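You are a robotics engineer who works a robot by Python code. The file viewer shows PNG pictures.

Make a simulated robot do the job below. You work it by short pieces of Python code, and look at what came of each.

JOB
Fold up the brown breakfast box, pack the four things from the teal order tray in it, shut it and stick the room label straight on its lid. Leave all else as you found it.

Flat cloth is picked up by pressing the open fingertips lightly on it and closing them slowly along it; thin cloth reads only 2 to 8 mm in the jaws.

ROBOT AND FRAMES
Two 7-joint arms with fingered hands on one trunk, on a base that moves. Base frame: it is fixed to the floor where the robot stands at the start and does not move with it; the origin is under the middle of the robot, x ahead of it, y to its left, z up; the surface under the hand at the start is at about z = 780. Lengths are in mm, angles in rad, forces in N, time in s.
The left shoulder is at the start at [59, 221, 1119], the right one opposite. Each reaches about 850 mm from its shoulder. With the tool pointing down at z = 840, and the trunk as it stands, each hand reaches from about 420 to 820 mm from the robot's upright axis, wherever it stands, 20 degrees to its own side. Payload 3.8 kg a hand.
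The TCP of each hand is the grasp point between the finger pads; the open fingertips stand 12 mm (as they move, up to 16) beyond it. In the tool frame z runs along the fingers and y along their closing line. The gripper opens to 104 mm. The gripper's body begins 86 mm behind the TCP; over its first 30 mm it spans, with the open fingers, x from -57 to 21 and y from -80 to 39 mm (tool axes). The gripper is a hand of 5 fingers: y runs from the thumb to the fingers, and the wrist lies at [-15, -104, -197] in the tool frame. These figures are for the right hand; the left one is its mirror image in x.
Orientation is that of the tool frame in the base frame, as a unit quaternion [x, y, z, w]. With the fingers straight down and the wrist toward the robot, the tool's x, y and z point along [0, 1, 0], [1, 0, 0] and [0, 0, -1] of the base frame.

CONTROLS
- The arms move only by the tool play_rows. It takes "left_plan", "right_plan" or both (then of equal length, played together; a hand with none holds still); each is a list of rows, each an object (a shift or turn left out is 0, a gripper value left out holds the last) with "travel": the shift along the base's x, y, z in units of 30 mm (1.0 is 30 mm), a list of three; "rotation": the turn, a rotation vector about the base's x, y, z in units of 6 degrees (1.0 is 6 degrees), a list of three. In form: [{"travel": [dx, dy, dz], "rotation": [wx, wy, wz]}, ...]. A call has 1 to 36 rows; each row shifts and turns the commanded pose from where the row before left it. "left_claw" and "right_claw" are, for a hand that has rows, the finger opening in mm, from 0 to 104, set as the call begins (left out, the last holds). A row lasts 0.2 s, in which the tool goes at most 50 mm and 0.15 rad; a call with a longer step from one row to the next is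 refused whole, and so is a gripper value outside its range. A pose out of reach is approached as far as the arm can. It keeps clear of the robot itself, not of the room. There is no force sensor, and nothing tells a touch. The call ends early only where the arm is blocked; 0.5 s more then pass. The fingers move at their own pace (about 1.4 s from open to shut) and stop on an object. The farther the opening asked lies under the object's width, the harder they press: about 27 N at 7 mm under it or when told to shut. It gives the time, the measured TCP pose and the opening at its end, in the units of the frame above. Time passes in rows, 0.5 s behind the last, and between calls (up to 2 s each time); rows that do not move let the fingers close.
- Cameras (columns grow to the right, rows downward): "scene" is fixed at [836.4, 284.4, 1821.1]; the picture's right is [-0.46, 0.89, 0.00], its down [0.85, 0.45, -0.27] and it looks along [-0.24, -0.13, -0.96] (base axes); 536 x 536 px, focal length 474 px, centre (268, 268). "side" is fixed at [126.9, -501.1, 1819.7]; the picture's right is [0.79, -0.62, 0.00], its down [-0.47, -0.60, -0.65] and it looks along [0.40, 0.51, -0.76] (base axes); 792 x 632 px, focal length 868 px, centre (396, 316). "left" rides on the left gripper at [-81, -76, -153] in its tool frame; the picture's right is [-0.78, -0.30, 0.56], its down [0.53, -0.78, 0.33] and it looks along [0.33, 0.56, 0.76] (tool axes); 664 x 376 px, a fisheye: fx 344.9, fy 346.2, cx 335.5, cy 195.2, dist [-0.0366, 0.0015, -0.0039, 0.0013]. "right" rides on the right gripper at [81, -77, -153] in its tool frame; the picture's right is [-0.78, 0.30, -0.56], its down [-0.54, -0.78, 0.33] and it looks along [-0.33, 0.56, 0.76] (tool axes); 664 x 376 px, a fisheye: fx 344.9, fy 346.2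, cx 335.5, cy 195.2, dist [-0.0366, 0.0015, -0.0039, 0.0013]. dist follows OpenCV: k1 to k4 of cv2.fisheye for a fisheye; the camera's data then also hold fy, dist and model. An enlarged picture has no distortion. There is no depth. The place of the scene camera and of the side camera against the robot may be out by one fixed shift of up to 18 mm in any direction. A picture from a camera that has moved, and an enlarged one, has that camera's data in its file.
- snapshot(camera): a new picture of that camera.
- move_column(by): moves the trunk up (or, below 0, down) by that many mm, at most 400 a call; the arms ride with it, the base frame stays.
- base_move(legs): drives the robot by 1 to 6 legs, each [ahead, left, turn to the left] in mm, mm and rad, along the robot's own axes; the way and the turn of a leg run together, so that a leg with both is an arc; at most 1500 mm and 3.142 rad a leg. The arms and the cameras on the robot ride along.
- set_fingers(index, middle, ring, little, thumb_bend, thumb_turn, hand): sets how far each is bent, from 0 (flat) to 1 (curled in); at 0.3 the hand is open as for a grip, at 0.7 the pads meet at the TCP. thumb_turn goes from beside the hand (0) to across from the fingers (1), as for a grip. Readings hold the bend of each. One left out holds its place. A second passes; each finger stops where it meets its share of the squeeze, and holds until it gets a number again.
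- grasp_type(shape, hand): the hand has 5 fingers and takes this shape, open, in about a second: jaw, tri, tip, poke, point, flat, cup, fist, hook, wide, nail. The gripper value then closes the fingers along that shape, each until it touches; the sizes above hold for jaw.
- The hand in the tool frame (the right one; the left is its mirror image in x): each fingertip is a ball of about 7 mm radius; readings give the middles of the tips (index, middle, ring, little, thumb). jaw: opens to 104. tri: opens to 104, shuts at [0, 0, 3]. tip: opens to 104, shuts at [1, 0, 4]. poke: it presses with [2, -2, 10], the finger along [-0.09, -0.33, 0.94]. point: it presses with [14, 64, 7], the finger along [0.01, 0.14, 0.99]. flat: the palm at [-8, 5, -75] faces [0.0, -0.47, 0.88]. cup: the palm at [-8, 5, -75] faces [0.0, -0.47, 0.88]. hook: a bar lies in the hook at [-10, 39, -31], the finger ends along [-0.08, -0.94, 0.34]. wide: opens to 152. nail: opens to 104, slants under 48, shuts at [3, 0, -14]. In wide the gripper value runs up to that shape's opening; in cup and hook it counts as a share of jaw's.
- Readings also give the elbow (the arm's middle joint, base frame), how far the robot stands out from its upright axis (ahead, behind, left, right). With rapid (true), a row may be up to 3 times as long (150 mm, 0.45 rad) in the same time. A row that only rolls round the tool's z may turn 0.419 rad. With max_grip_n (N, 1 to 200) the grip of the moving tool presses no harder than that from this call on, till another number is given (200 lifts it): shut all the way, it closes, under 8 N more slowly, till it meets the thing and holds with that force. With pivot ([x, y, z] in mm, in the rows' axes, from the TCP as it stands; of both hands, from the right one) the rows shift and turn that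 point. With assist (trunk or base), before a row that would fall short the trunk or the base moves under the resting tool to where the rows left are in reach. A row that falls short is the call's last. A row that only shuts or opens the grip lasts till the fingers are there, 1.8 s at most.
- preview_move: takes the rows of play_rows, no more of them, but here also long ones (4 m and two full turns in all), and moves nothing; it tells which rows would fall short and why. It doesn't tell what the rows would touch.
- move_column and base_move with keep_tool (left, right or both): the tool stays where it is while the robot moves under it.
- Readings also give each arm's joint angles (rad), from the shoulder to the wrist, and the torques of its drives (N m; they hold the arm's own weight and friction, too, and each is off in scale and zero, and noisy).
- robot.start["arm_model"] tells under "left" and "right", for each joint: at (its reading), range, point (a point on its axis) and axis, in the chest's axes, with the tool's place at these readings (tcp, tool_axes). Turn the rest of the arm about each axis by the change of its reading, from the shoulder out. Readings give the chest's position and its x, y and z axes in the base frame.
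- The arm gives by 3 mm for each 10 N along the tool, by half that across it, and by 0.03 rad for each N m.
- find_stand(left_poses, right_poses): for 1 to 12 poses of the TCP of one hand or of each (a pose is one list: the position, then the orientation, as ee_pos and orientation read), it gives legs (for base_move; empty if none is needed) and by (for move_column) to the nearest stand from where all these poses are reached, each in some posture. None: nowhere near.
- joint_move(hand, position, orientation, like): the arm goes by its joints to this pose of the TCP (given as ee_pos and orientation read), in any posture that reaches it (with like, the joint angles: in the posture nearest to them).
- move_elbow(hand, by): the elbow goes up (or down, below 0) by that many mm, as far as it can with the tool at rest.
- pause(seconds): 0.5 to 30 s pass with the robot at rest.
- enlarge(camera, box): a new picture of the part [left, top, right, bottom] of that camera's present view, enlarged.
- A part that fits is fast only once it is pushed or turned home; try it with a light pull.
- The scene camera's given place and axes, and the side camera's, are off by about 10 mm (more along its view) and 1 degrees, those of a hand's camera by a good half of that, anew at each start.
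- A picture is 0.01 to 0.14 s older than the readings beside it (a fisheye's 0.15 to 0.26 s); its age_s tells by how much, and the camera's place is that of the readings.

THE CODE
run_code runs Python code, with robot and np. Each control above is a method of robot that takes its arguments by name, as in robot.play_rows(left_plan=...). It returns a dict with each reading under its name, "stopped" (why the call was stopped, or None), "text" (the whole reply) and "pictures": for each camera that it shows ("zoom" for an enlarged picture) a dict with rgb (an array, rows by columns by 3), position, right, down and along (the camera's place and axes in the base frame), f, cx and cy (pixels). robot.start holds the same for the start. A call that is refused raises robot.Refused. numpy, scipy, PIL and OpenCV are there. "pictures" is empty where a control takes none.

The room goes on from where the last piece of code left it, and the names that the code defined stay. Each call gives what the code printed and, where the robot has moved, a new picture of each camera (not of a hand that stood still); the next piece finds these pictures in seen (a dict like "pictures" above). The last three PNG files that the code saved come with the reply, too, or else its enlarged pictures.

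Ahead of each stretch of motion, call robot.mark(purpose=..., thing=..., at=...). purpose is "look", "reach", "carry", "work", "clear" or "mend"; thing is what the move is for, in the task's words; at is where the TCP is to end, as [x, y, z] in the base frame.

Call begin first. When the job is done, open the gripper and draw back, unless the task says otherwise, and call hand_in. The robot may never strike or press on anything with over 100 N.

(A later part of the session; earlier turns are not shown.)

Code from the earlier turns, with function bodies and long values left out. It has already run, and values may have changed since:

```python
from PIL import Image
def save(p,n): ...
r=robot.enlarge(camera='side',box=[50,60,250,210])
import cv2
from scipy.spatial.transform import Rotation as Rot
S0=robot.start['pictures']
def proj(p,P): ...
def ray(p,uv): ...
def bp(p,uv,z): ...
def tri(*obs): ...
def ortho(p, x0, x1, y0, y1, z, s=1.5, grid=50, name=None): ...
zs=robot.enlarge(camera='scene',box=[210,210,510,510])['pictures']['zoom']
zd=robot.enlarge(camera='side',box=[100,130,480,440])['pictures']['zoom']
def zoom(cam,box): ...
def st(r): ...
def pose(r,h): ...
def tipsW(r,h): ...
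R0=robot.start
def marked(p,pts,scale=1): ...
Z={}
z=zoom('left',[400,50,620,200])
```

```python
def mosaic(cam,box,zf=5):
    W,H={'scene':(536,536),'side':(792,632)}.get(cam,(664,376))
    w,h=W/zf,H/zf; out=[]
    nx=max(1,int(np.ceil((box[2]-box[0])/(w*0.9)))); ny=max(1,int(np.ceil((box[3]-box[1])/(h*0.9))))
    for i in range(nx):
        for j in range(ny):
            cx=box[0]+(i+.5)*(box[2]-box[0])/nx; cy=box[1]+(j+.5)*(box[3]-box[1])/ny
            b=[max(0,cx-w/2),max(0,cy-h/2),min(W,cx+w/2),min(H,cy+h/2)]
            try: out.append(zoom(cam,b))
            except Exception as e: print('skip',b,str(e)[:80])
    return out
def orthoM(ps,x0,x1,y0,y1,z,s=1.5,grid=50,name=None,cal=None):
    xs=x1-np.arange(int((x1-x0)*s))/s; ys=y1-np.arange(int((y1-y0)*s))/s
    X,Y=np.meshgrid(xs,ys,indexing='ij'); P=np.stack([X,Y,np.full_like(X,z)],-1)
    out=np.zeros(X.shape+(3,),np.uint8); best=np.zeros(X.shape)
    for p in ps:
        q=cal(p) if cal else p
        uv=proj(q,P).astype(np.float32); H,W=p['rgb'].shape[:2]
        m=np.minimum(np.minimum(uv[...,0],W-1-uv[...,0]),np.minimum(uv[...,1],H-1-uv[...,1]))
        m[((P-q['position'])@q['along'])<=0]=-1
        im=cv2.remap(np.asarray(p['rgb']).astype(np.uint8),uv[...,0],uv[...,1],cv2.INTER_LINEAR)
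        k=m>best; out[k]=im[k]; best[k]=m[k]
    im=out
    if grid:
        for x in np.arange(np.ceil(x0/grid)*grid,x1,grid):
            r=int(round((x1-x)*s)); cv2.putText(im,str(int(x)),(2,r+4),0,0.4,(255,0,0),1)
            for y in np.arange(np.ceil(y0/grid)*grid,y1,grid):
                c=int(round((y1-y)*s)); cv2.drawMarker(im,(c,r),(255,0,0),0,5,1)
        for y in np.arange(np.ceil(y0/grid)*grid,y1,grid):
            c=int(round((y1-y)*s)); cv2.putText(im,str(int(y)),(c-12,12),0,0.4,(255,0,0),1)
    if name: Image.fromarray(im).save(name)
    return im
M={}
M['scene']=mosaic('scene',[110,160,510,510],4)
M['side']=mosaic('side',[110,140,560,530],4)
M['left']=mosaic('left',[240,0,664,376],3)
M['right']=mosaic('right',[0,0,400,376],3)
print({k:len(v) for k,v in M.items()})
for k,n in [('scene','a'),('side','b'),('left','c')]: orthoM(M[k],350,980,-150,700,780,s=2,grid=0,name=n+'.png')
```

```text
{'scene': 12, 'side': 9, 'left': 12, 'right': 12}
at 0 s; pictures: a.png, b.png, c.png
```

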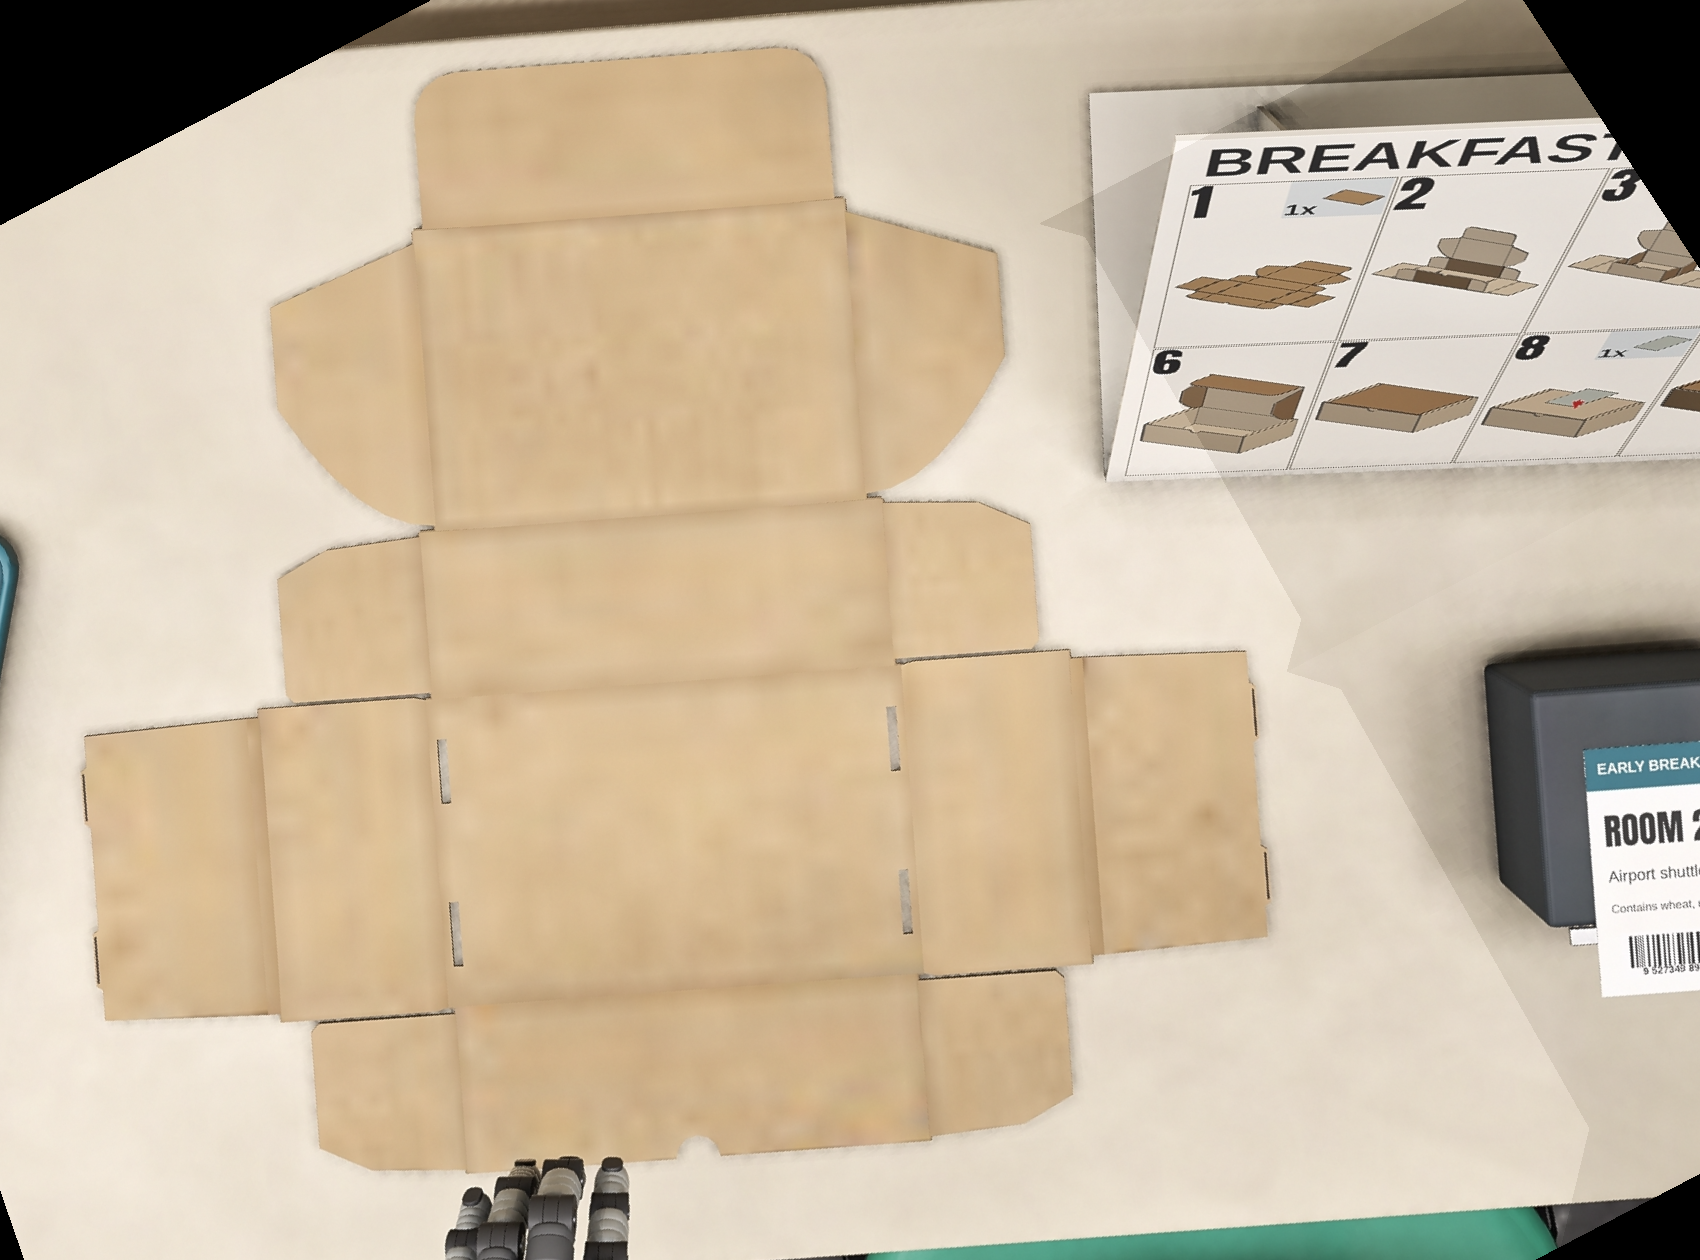

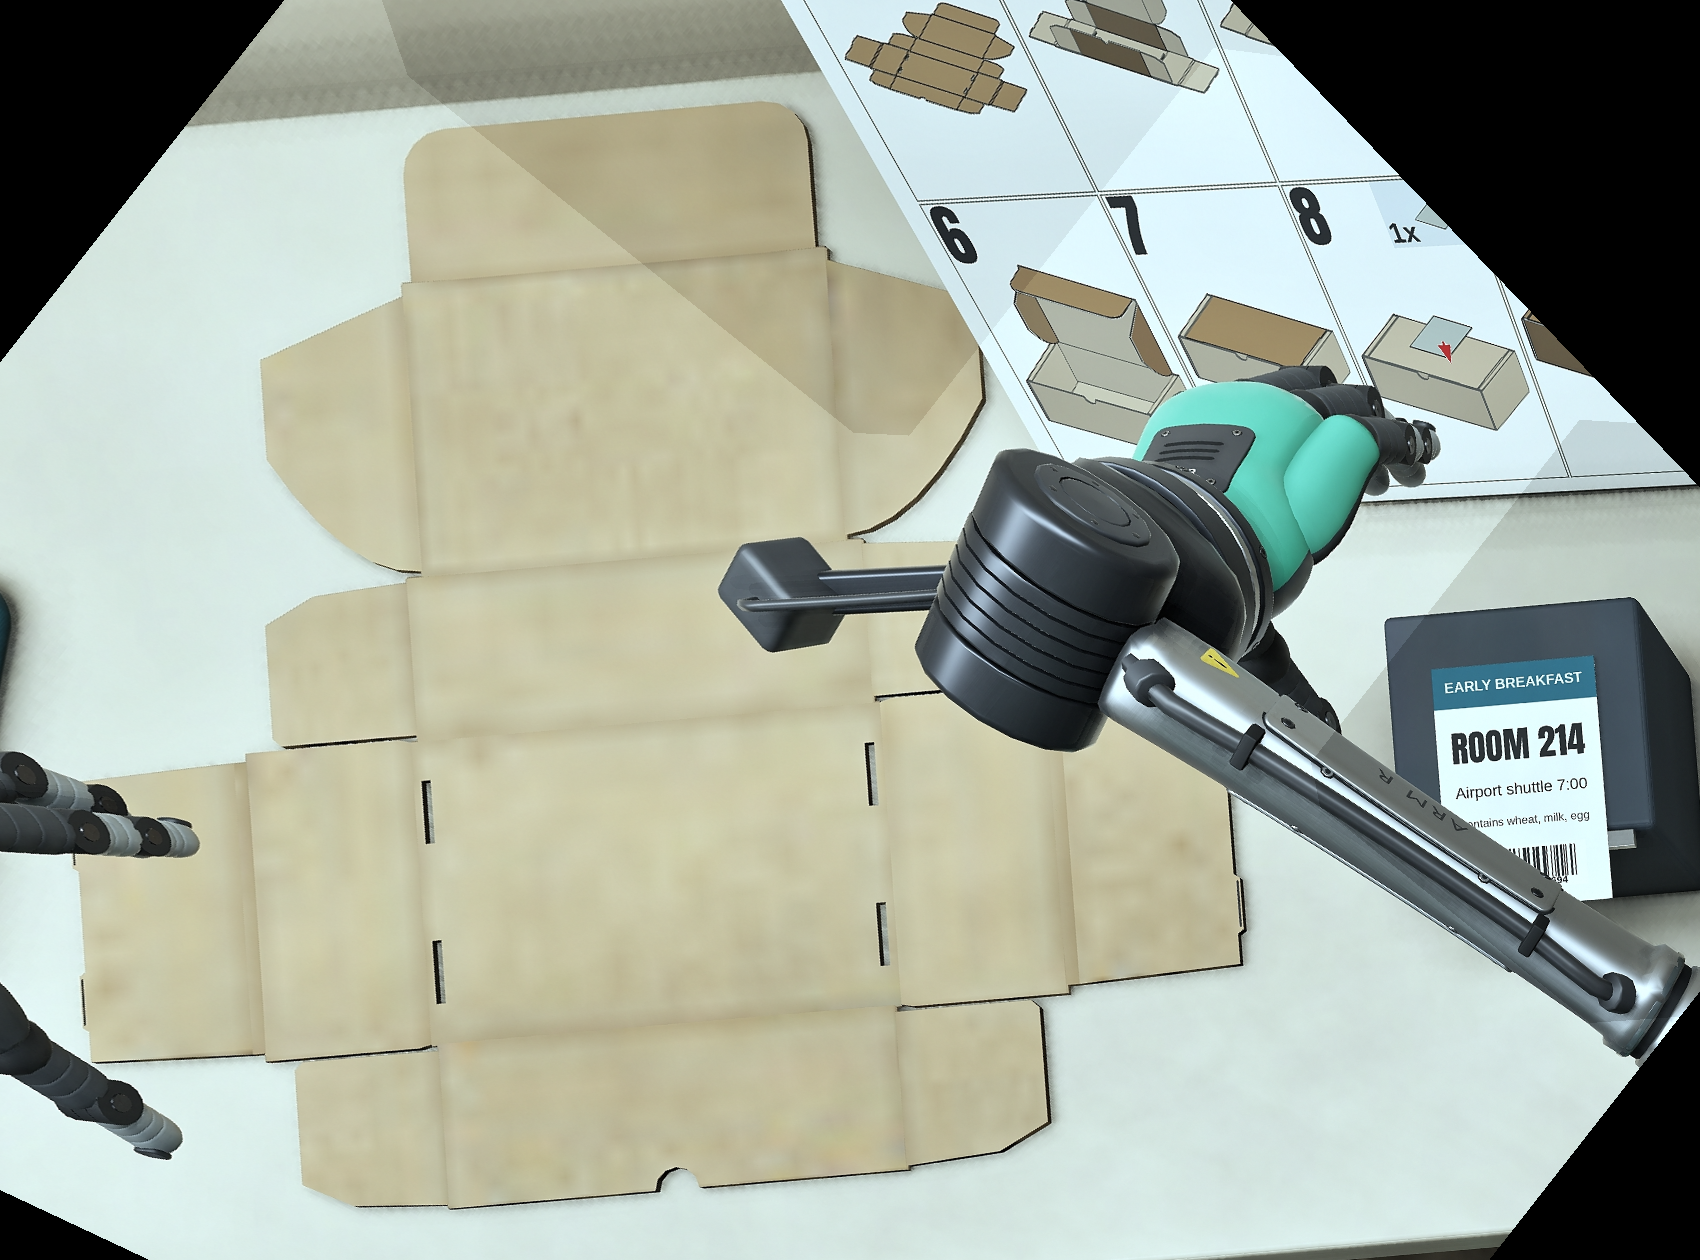

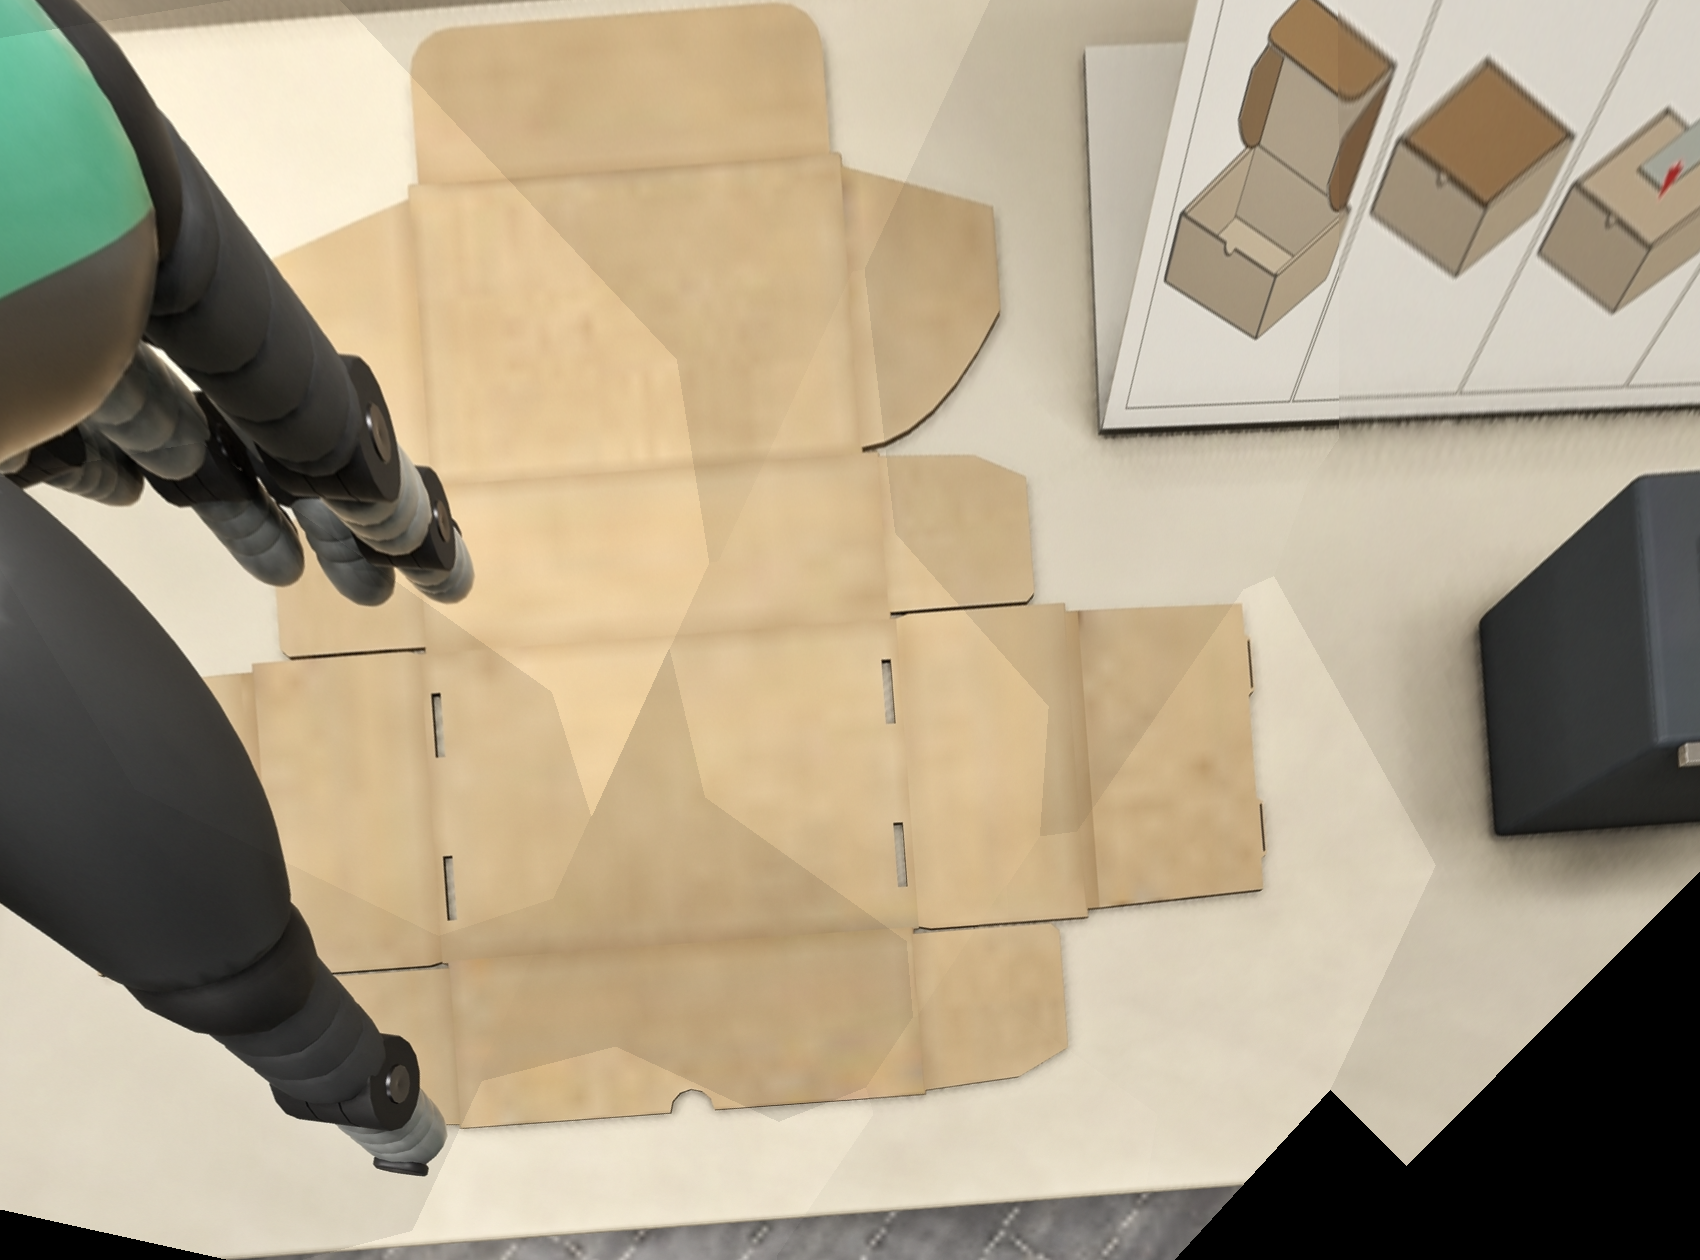

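```python
orthoM(M['right'],400,830,-200,350,780,s=2,grid=0,name='a.png')
ims=[]
for h in ['left','right']:
    T=tipsW(R0,h); uv=proj(S0[h],T)
    c=uv[:4].mean(0); Z[h,'f']=zoom(h,[c[0]-70,c[1]-40,c[0]+70,c[1]+40])
    c=uv[4]; Z[h,'t']=zoom(h,[c[0]-60,306,c[0]+60,376])
    ims.append(np.hstack([marked(Z[h,'f'],T),marked(Z[h,'t'],T)]))
Image.fromarray(np.vstack(ims)).save('b.png')
```

```text
at 0 s; pictures: a.png, b.png
```

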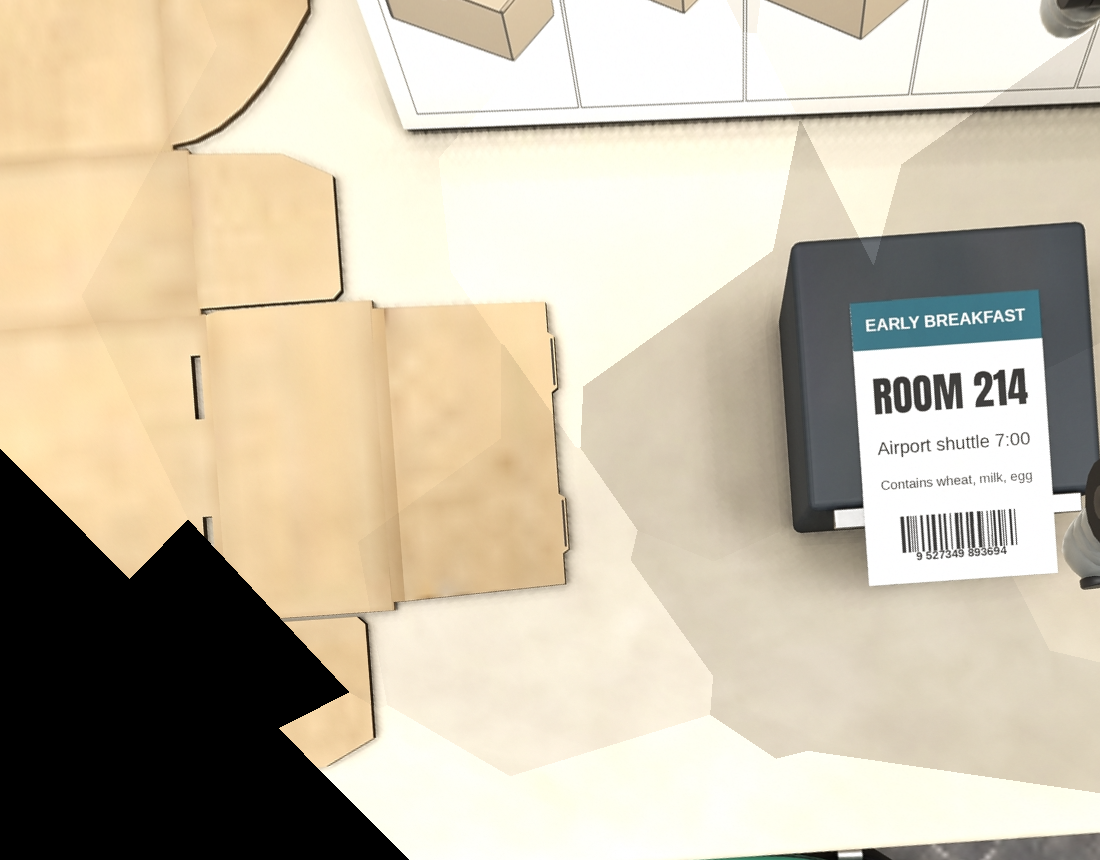

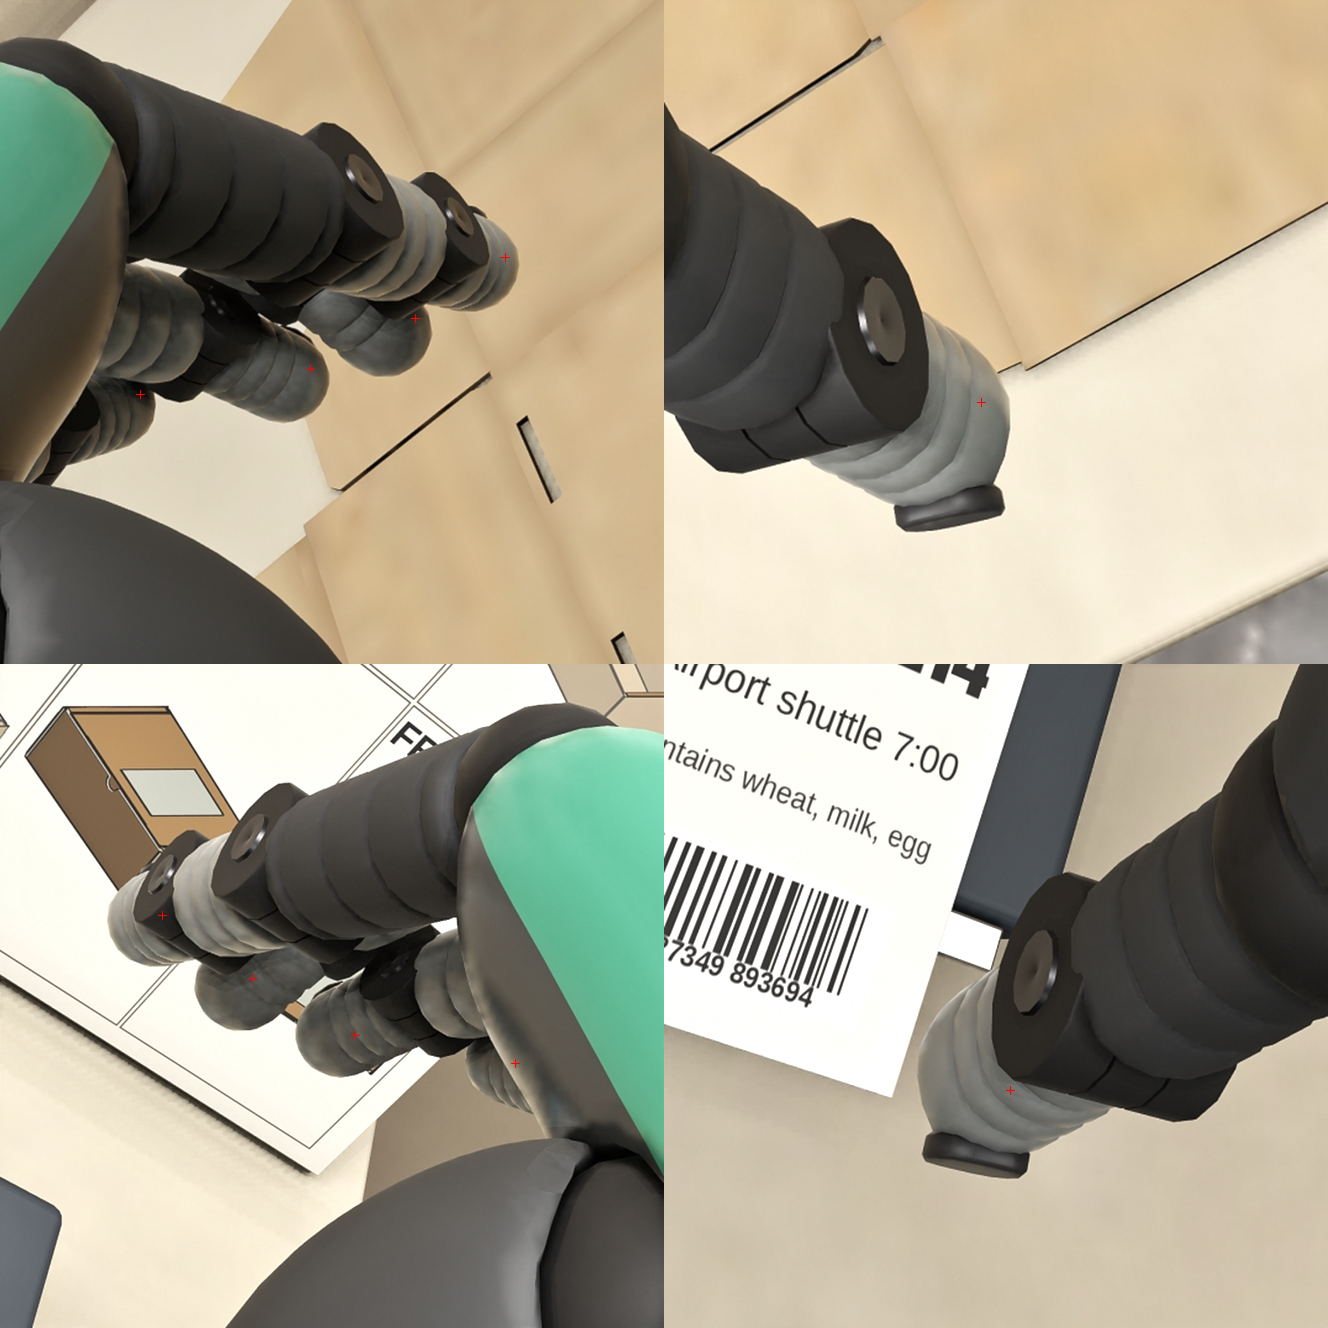

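```python
from scipy.optimize import least_squares
OBS=[]  # (cam, picture(nominal pose), uv, name or xyz, sigma_mm)
def addO(cam,name,px,x1,y1,s=2,z=780,sig=0.7):
    P=np.array([x1-px[1]/s,y1-px[0]/s,z]); p={k:v for k,v in M[cam][0].items() if k!='rgb'}
    OBS.append((cam,p,proj(p,P),name,sig))
A={'scene':dict(LB=(444.5,771.5),LF=(456,934.5),RB=(893.5,738.5),RF=(906,901.5),FWR=(931,1140),FWL=(467,1173),RIb=(1246,651),RIf=(1268,936),LIb=(85,736),LIf=(106,1020),RSb=(1070,650),RSf=(1093,963),LSb=(258,709),LSf=(282,1022),LidR=(846,198),LidL=(413,230),DR1=(997,253),DR2=(1005,354),DL1=(271,307),DL2=(277,403),ERb=(1030,523),ERf=(1073,1094),ELf=(320,1148),ELb=(278,578),card=(1107,481),labTL=(1583,749),labBL=(1602,997)),
'side':dict(LB=(428.5,812),LF=(439,972),RB=(871,774),RF=(883,934),FWR=(911,1166),FWL=(449,1206),RIf=(1241,963),LIf=(92,1060),RSf=(1069,992),LSb=(246,754),LSf=(266,1059),LidR=(826,247),LidL=(402,283),DR2=(983,396),DL1=(261,360),DL2=(267,459),ERf=(1047,1121),ELf=(303,1185),ELb=(265,627),labTL=(1431,669),labTR=(1594,656)),
'left':dict(LB=(438,725.5),LF=(450,888),RB=(888.5,691.5),RF=(900.5,854.5),FWR=(925,1094),FWL=(461,1127),RIb=(1242,604),RIf=(1262,889),RSb=(1065,603),RSf=(1087,916),LSb=(252,664),LidR=(840,153),LidL=(409,185),DR1=(993,206),DR2=(1000,311),ERb=(1026,477),ERf=(1068,1047),card=(1099,429))}
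for c in A:
    for n,px in A[c].items(): addO(c,n,px,980,700)
for n,px in dict(RB=(198,387),RIb=(545,302),RIf=(565,584),RSb=(372,301),RSf=(395,610),ERb=(333,177),ERf=(373,737),card=(408,129),labTL=(850,304),labTR=(1038,290),labBR=(1058,573),labBL=(869,586)).items(): addO('right',n,px,830,350)
def strip(p): return {k:v for k,v in p.items() if k!='rgb'}
TL,TR=tipsW(R0,'left'),tipsW(R0,'right')
for key,uv,P in [(('left','f'),(472,265),TL[0]),(('left','f'),(385,333),TL[1]),(('left','f'),(284,377),TL[2]),(('left','t'),(286,420),TL[4]),
 (('right','f'),(152,256),TR[0]),(('right','f'),(240,321),TR[1]),(('right','f'),(340,368),TR[2]),(('right','t'),(316,408),TR[4]),
 (('scene','left'),(227,344),TL[0]),(('scene','left'),(385,389),TL[3]),(('scene','right'),(284,359),TR[0]),(('scene','right'),(449,79),TR[4]),
 (('side','left'),(465,349),TL[0]),(('side','left'),(52,524),TL[4]),(('side','right'),(523,303),TR[3])]:
    OBS.append((key[0],strip(Z[key]),np.array(uv,float),P,1.2))
CAMS=['scene','side','left','right']
CAL={c:np.zeros(6) for c in CAMS}
def applycal(p,c6):
    B=np.stack([p['right'],p['down'],p['along']],1)
    U,_,Vt=np.linalg.svd(B);B=U@Vt
    q=dict(p); q['position']=np.array(p['position'])+B@c6[:3]
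    B2=B@Rot.from_rotvec(c6[3:]).as_matrix(); q['right'],q['down'],q['along']=B2.T
    return q
def C(cam,p): return applycal(p,CAL[cam])
PTS={}
def bundle(verbose=True,planar=()):
    names=sorted({o[3] for o in OBS if isinstance(o[3],str)})
    P0=[]
    for n in names:
        ob=[(C(o[0],o[1]),o[2]) for o in OBS if isinstance(o[3],str) and o[3]==n]
        P0.append(tri(*ob)[0] if len(ob)>1 else bp(ob[0][0],ob[0][1],850))
    x0=np.concatenate([CAL[c] for c in CAMS]+[np.ravel(P0),[781]])
    def res(x):
        cal={c:x[6*i:6*i+6] for i,c in enumerate(CAMS)}; P=x[24:-1].reshape(-1,3); r=[]
        for cam,p,uv,n,sig in OBS:
            q=applycal(p,cal[cam]); X=P[names.index(n)] if isinstance(n,str) else n
            o,d=ray(q,uv); v=X-o; r+=list((v-d*(v@d))/sig)
        for c in CAMS:
            s=(14,0.017) if c in('scene','side') else (4,0.008)
            r+=list(cal[c][:3]/s[0])+list(cal[c][3:]/s[1])
        for n in planar: r.append((P[names.index(n)][2]-x[-1])/0.3)
        r.append((x[-1]-782)/10)
        r+=list((P-np.array(P0)).ravel()/1000)
        return np.array(r)
    s=least_squares(res,x0,x_scale=np.concatenate([np.tile([1,1,1,.001,.001,.001],4),np.ones(len(x0)-24)]),loss='soft_l1')
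    for i,c in enumerate(CAMS): CAL[c]=s.x[6*i:6*i+6]
    for n,P in zip(names,s.x[24:-1].reshape(-1,3)): PTS[n]=P
    r=res(s.x)[:3*len(OBS)].reshape(-1,3); e=np.linalg.norm(r,axis=1)*[o[4] for o in OBS]
    cov=np.linalg.inv(s.jac.T@s.jac); sd=np.sqrt(np.diag(cov))
    if verbose:
        for c in CAMS: print(c,CAL[c][:3].round(1),np.degrees(CAL[c][3:]).round(2))
        print('plane',s.x[-1].round(1),sd[-1].round(1),'rms',np.sqrt((e**2).mean()).round(2),[(o[0],o[3] if isinstance(o[3],str) else 'tip',round(v,1)) for o,v in zip(OBS,e) if v>1.2])
    return names,sd[24:-1].reshape(-1,3)
np.set_printoptions(suppress=True,precision=2,linewidth=160)
names,sd=bundle(planar=['LB','LF','RB','RF'])
for n,d in zip(names,sd): print(n,PTS[n].round(1),d.round(1))
```

```text
scene [-10.4   8.4   4.7] [-0.47  0.04 -0.23]
side [18.1  2.   5.4] [ 0.63  0.79 -0.12]
left [ 4.  -1.7 -0.3] [-0.07  0.01 -0.23]
right [ 3.5  0.3 -3.5] [ 0.07 -0.51 -0.37]
plane 783.5 1.5 rms 0.47 [('left', 'card', np.float64(1.7)), ('left', 'tip', np.float64(1.4)), ('scene', 'tip', np.float64(1.4))]
DL1 [843.3 561.8 782. ] [2.  1.8 2.8]
DL2 [794.9 559.7 779.9] [1.9 1.8 2.7]
DR1 [871.  201.8 783.7] [1.7 1.  2.3]
DR2 [821.2 197.7 782.6] [1.5 0.9 2. ]
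ELb [708.4 558.1 781.9] [1.7 1.6 2.4]
ELf [426.9 535.5 782.9] [1.4 1.6 2.1]
ERb [737.2 185.1 783.5] [1.4 0.9 1.8]
ERf [456.  163.4 784. ] [1.1 0.8 1.6]
FWL [415.4 462.3 783.4] [1.3 1.3 2. ]
FWR [433.  233.1 782.3] [1.2 0.9 1.8]
LB [613.4 474.3 783.5] [1.5 1.2 1.5]
LF [533.  468.2 783.5] [1.3 1.2 1.5]
LIb [643.3 630.1 845.8] [194.1 334.9 922.1]
LIf [490.  641.4 783.4] [1.6 1.8 2.2]
LSb [643.9 567.1 782.3] [1.6 1.5 2. ]
LSf [489.7 554.1 783.8] [1.5 1.6 2.1]
LidL [881.8 490.9 782.1] [2.  1.5 2.5]
LidR [898.  277.  782.8] [1.7 1.1 2.3]
RB [631.  252.4 783.6] [1.3 0.8 1.5]
RF [550.4 246.1 783.5] [1.2 0.8 1.5]
RIb [674.8  78.4 784.2] [1.3 0.8 1.8]
RIf [534.3  67.4 783.6] [1.1 0.8 1.6]
RSb [675.  165.3 783.8] [1.3 0.8 1.7]
RSf [520.5 153.5 783. ] [1.1 0.8 1.5]
card [759.3 147.7 785.3] [1.5 0.9 2. ]
labBL [529.8 -70.4 857.6] [1.1 1.1 3.2]
labBR [ 536.3 -149.3  850.7] [ 72.2 404.6 911.7]
labTL [643.  -61.8 856.9] [1.  0.8 1.5]
labTR [ 649.1 -137.4  856.4] [1.3 1.  1.9]
at 0 s; pictures: none, as the robot has not moved
```

```python
c0=np.mean([PTS[n] for n in ['LB','LF','RB','RF']],0); d=(PTS['LB']+PTS['LF']-PTS['RB']-PTS['RF']); th0=np.arctan2(-d[0],d[1])
print(c0,np.degrees(th0))
def Rz(a): return Rot.from_rotvec([0,0,a]).as_matrix()
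def Rx(a): return Rot.from_rotvec([a,0,0]).as_matrix()
def Ry(a): return Rot.from_rotvec([0,a,0]).as_matrix()
BOX=dict(o=np.array([c0[0],c0[1],780.]),th=th0)
def toB(P): return (np.asarray(P,float)-BOX['o'])@Rz(BOX['th'])
def toW(P): return np.asarray(P,float)@Rz(BOX['th']).T+BOX['o']
for n in names: print(n,toB(PTS[n]).round(1))
def orthoB(cam,ps,u0,u1,v0,v1,z,s=2,grid=20,name=None,lab=None):
    us=u1-np.arange(int((u1-u0)*s))/s; vs=v1-np.arange(int((v1-v0)*s))/s
    X,Y=np.meshgrid(us,vs,indexing='ij'); P=toW(np.stack([X,Y,np.full_like(X,z)],-1))
    out=np.zeros(X.shape+(3,),np.uint8); best=np.zeros(X.shape)
    for p in ps:
        q=C(cam,p)
        uv=proj(q,P).astype(np.float32); H,W=p['rgb'].shape[:2]
        m=np.minimum(np.minimum(uv[...,0],W-1-uv[...,0]),np.minimum(uv[...,1],H-1-uv[...,1]))
        m[((P-q['position'])@q['along'])<=0]=-1
        im=cv2.remap(np.asarray(p['rgb']).astype(np.uint8),uv[...,0],uv[...,1],cv2.INTER_LINEAR)
        k=m>best; out[k]=im[k]; best[k]=m[k]
    im=out
    if grid:
        for x in np.arange(np.ceil(u0/grid)*grid,u1,grid):
            r=int(round((u1-x)*s)); cv2.putText(im,str(int(x)),(2,r+4),0,0.4,(255,0,0),1)
            for y in np.arange(np.ceil(v0/grid)*grid,v1,grid):
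                c=int(round((v1-y)*s)); cv2.drawMarker(im,(c,r),(255,0,0),0,3,1)
        for y in np.arange(np.ceil(v0/grid)*grid,v1,grid):
            c=int(round((v1-y)*s)); cv2.putText(im,str(int(y)),(c-12,12),0,0.35,(255,0,0),1)
    if name: Image.fromarray(im).save(name)
    return im
orthoB('scene',M['scene'],-230,410,-320,340,3,s=2,name='a.png')
orthoB('right',M['right'],-120,100,-310,-90,3,s=5,grid=10,name='b.png');
```

```text
[581.96 360.27 783.53] 4.501930535597283
DL1 [276.3 180.4   2. ]
DL2 [227.9 182.1  -0.1]
DR1 [ 275.7 -180.7    3.7]
DR2 [ 225.7 -180.9    2.6]
ELb [141.5 187.3   1.9]
ELf [-140.8  186.8    2.9]
ERb [ 141.  -186.8    3.5]
ERf [-141.  -186.4    4. ]
FWL [-158.   114.8    3.4]
FWR [-158.5 -115.1    2.3]
LB [ 40.3 111.2   3.5]
LF [-40.3 111.5   3.5]
LIb [ 82.4 264.2  65.8]
LIf [-69.6 287.5   3.4]
LSb [ 78.  201.3   2.3]
LSf [-76.8 200.4   3.8]
LidL [309.1 106.7   2.1]
LidR [ 308.6 -107.8    2.8]
RB [  40.4 -111.3    3.6]
RF [ -40.4 -111.4    3.5]
RIb [  70.4 -288.3    4.2]
RIf [ -70.5 -288.2    3.6]
RSb [  77.4 -201.6    3.8]
RSf [ -77.5 -201.3    3. ]
card [ 160.1 -225.8    5.3]
labBL [ -85.8 -425.3   77.6]
labBR [ -85.6 -504.4   70.7]
labTL [  27.7 -425.6   76.9]
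labTR [  27.9 -501.4   76.4]
at 0 s; pictures: a.png, b.png
```

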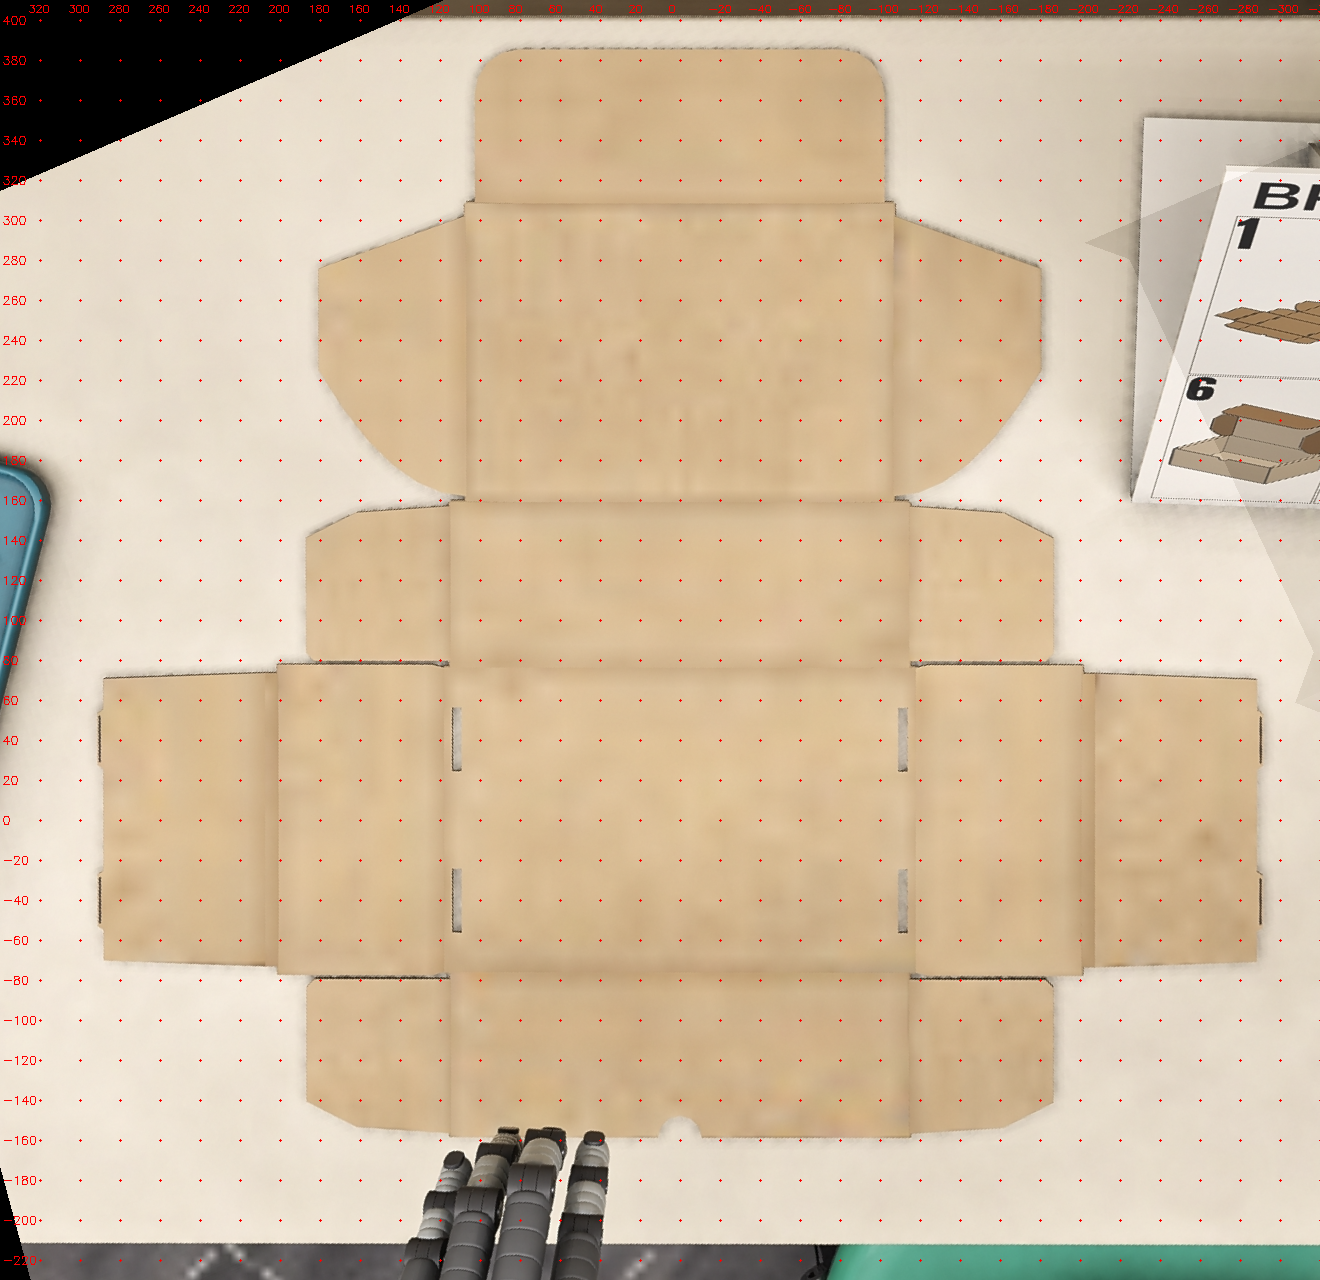

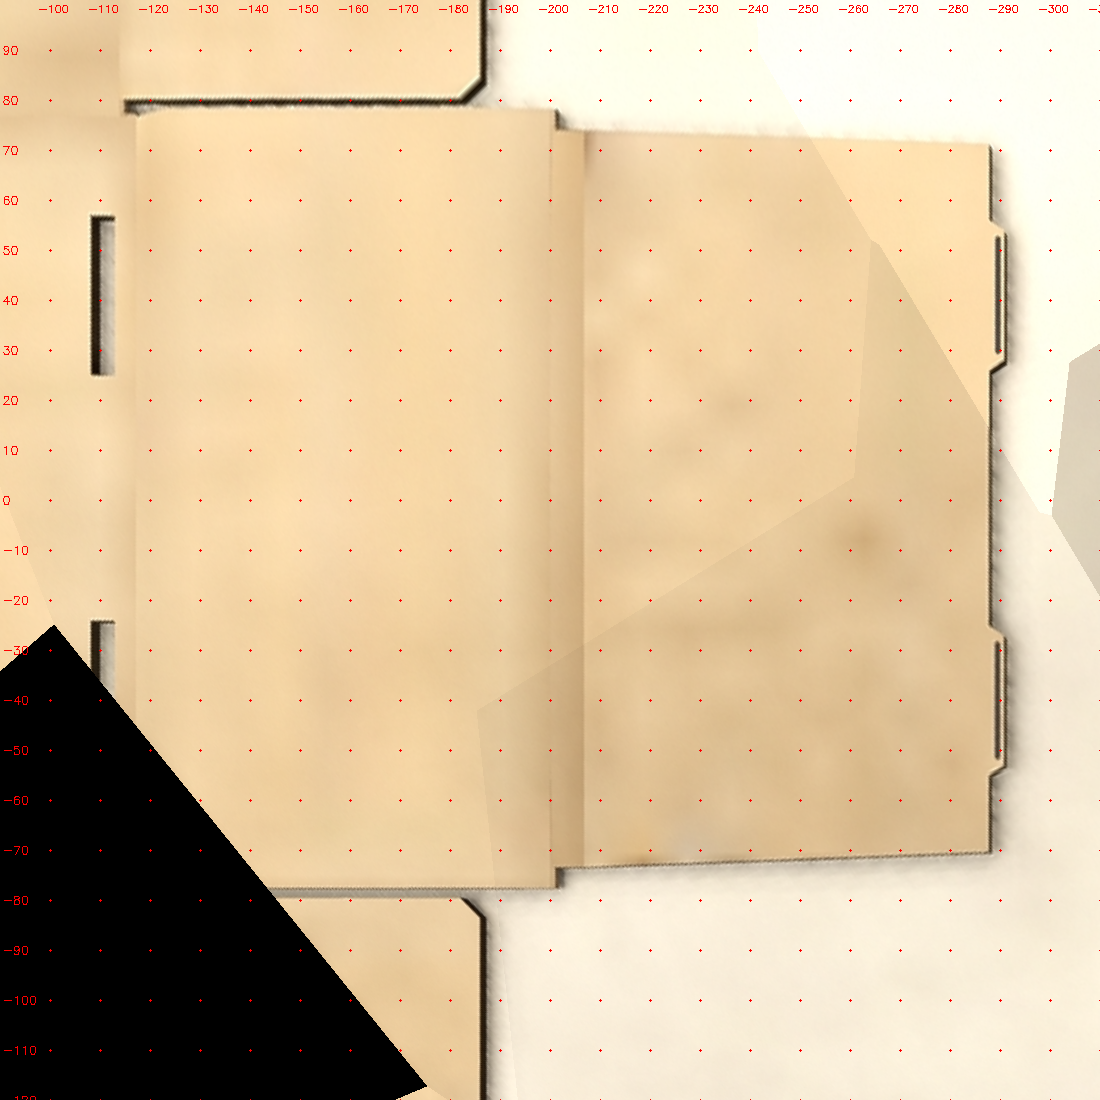

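```python
PTS.pop('LIb',None)
a=zoom('scene',[0,280,256,536]); b=zoom('side',[200,0,560,287]); c=zoom('scene',[200,0,440,240]); d=zoom('side',[0,280,300,632]); e=zoom('side',[520,300,792,632])
Z['w1'],Z['w2'],Z['r1'],Z['r2'],Z['w3']=a,b,c,d,e
Image.fromarray(np.hstack([a['rgb'],c['rgb']]).astype(np.uint8)).save('a.png')
Image.fromarray(np.hstack([b['rgb'],e['rgb']]).astype(np.uint8)).save('b.png'); save(d,'c.png')
```

```text
at 0 s; pictures: a.png, b.png, c.png
```

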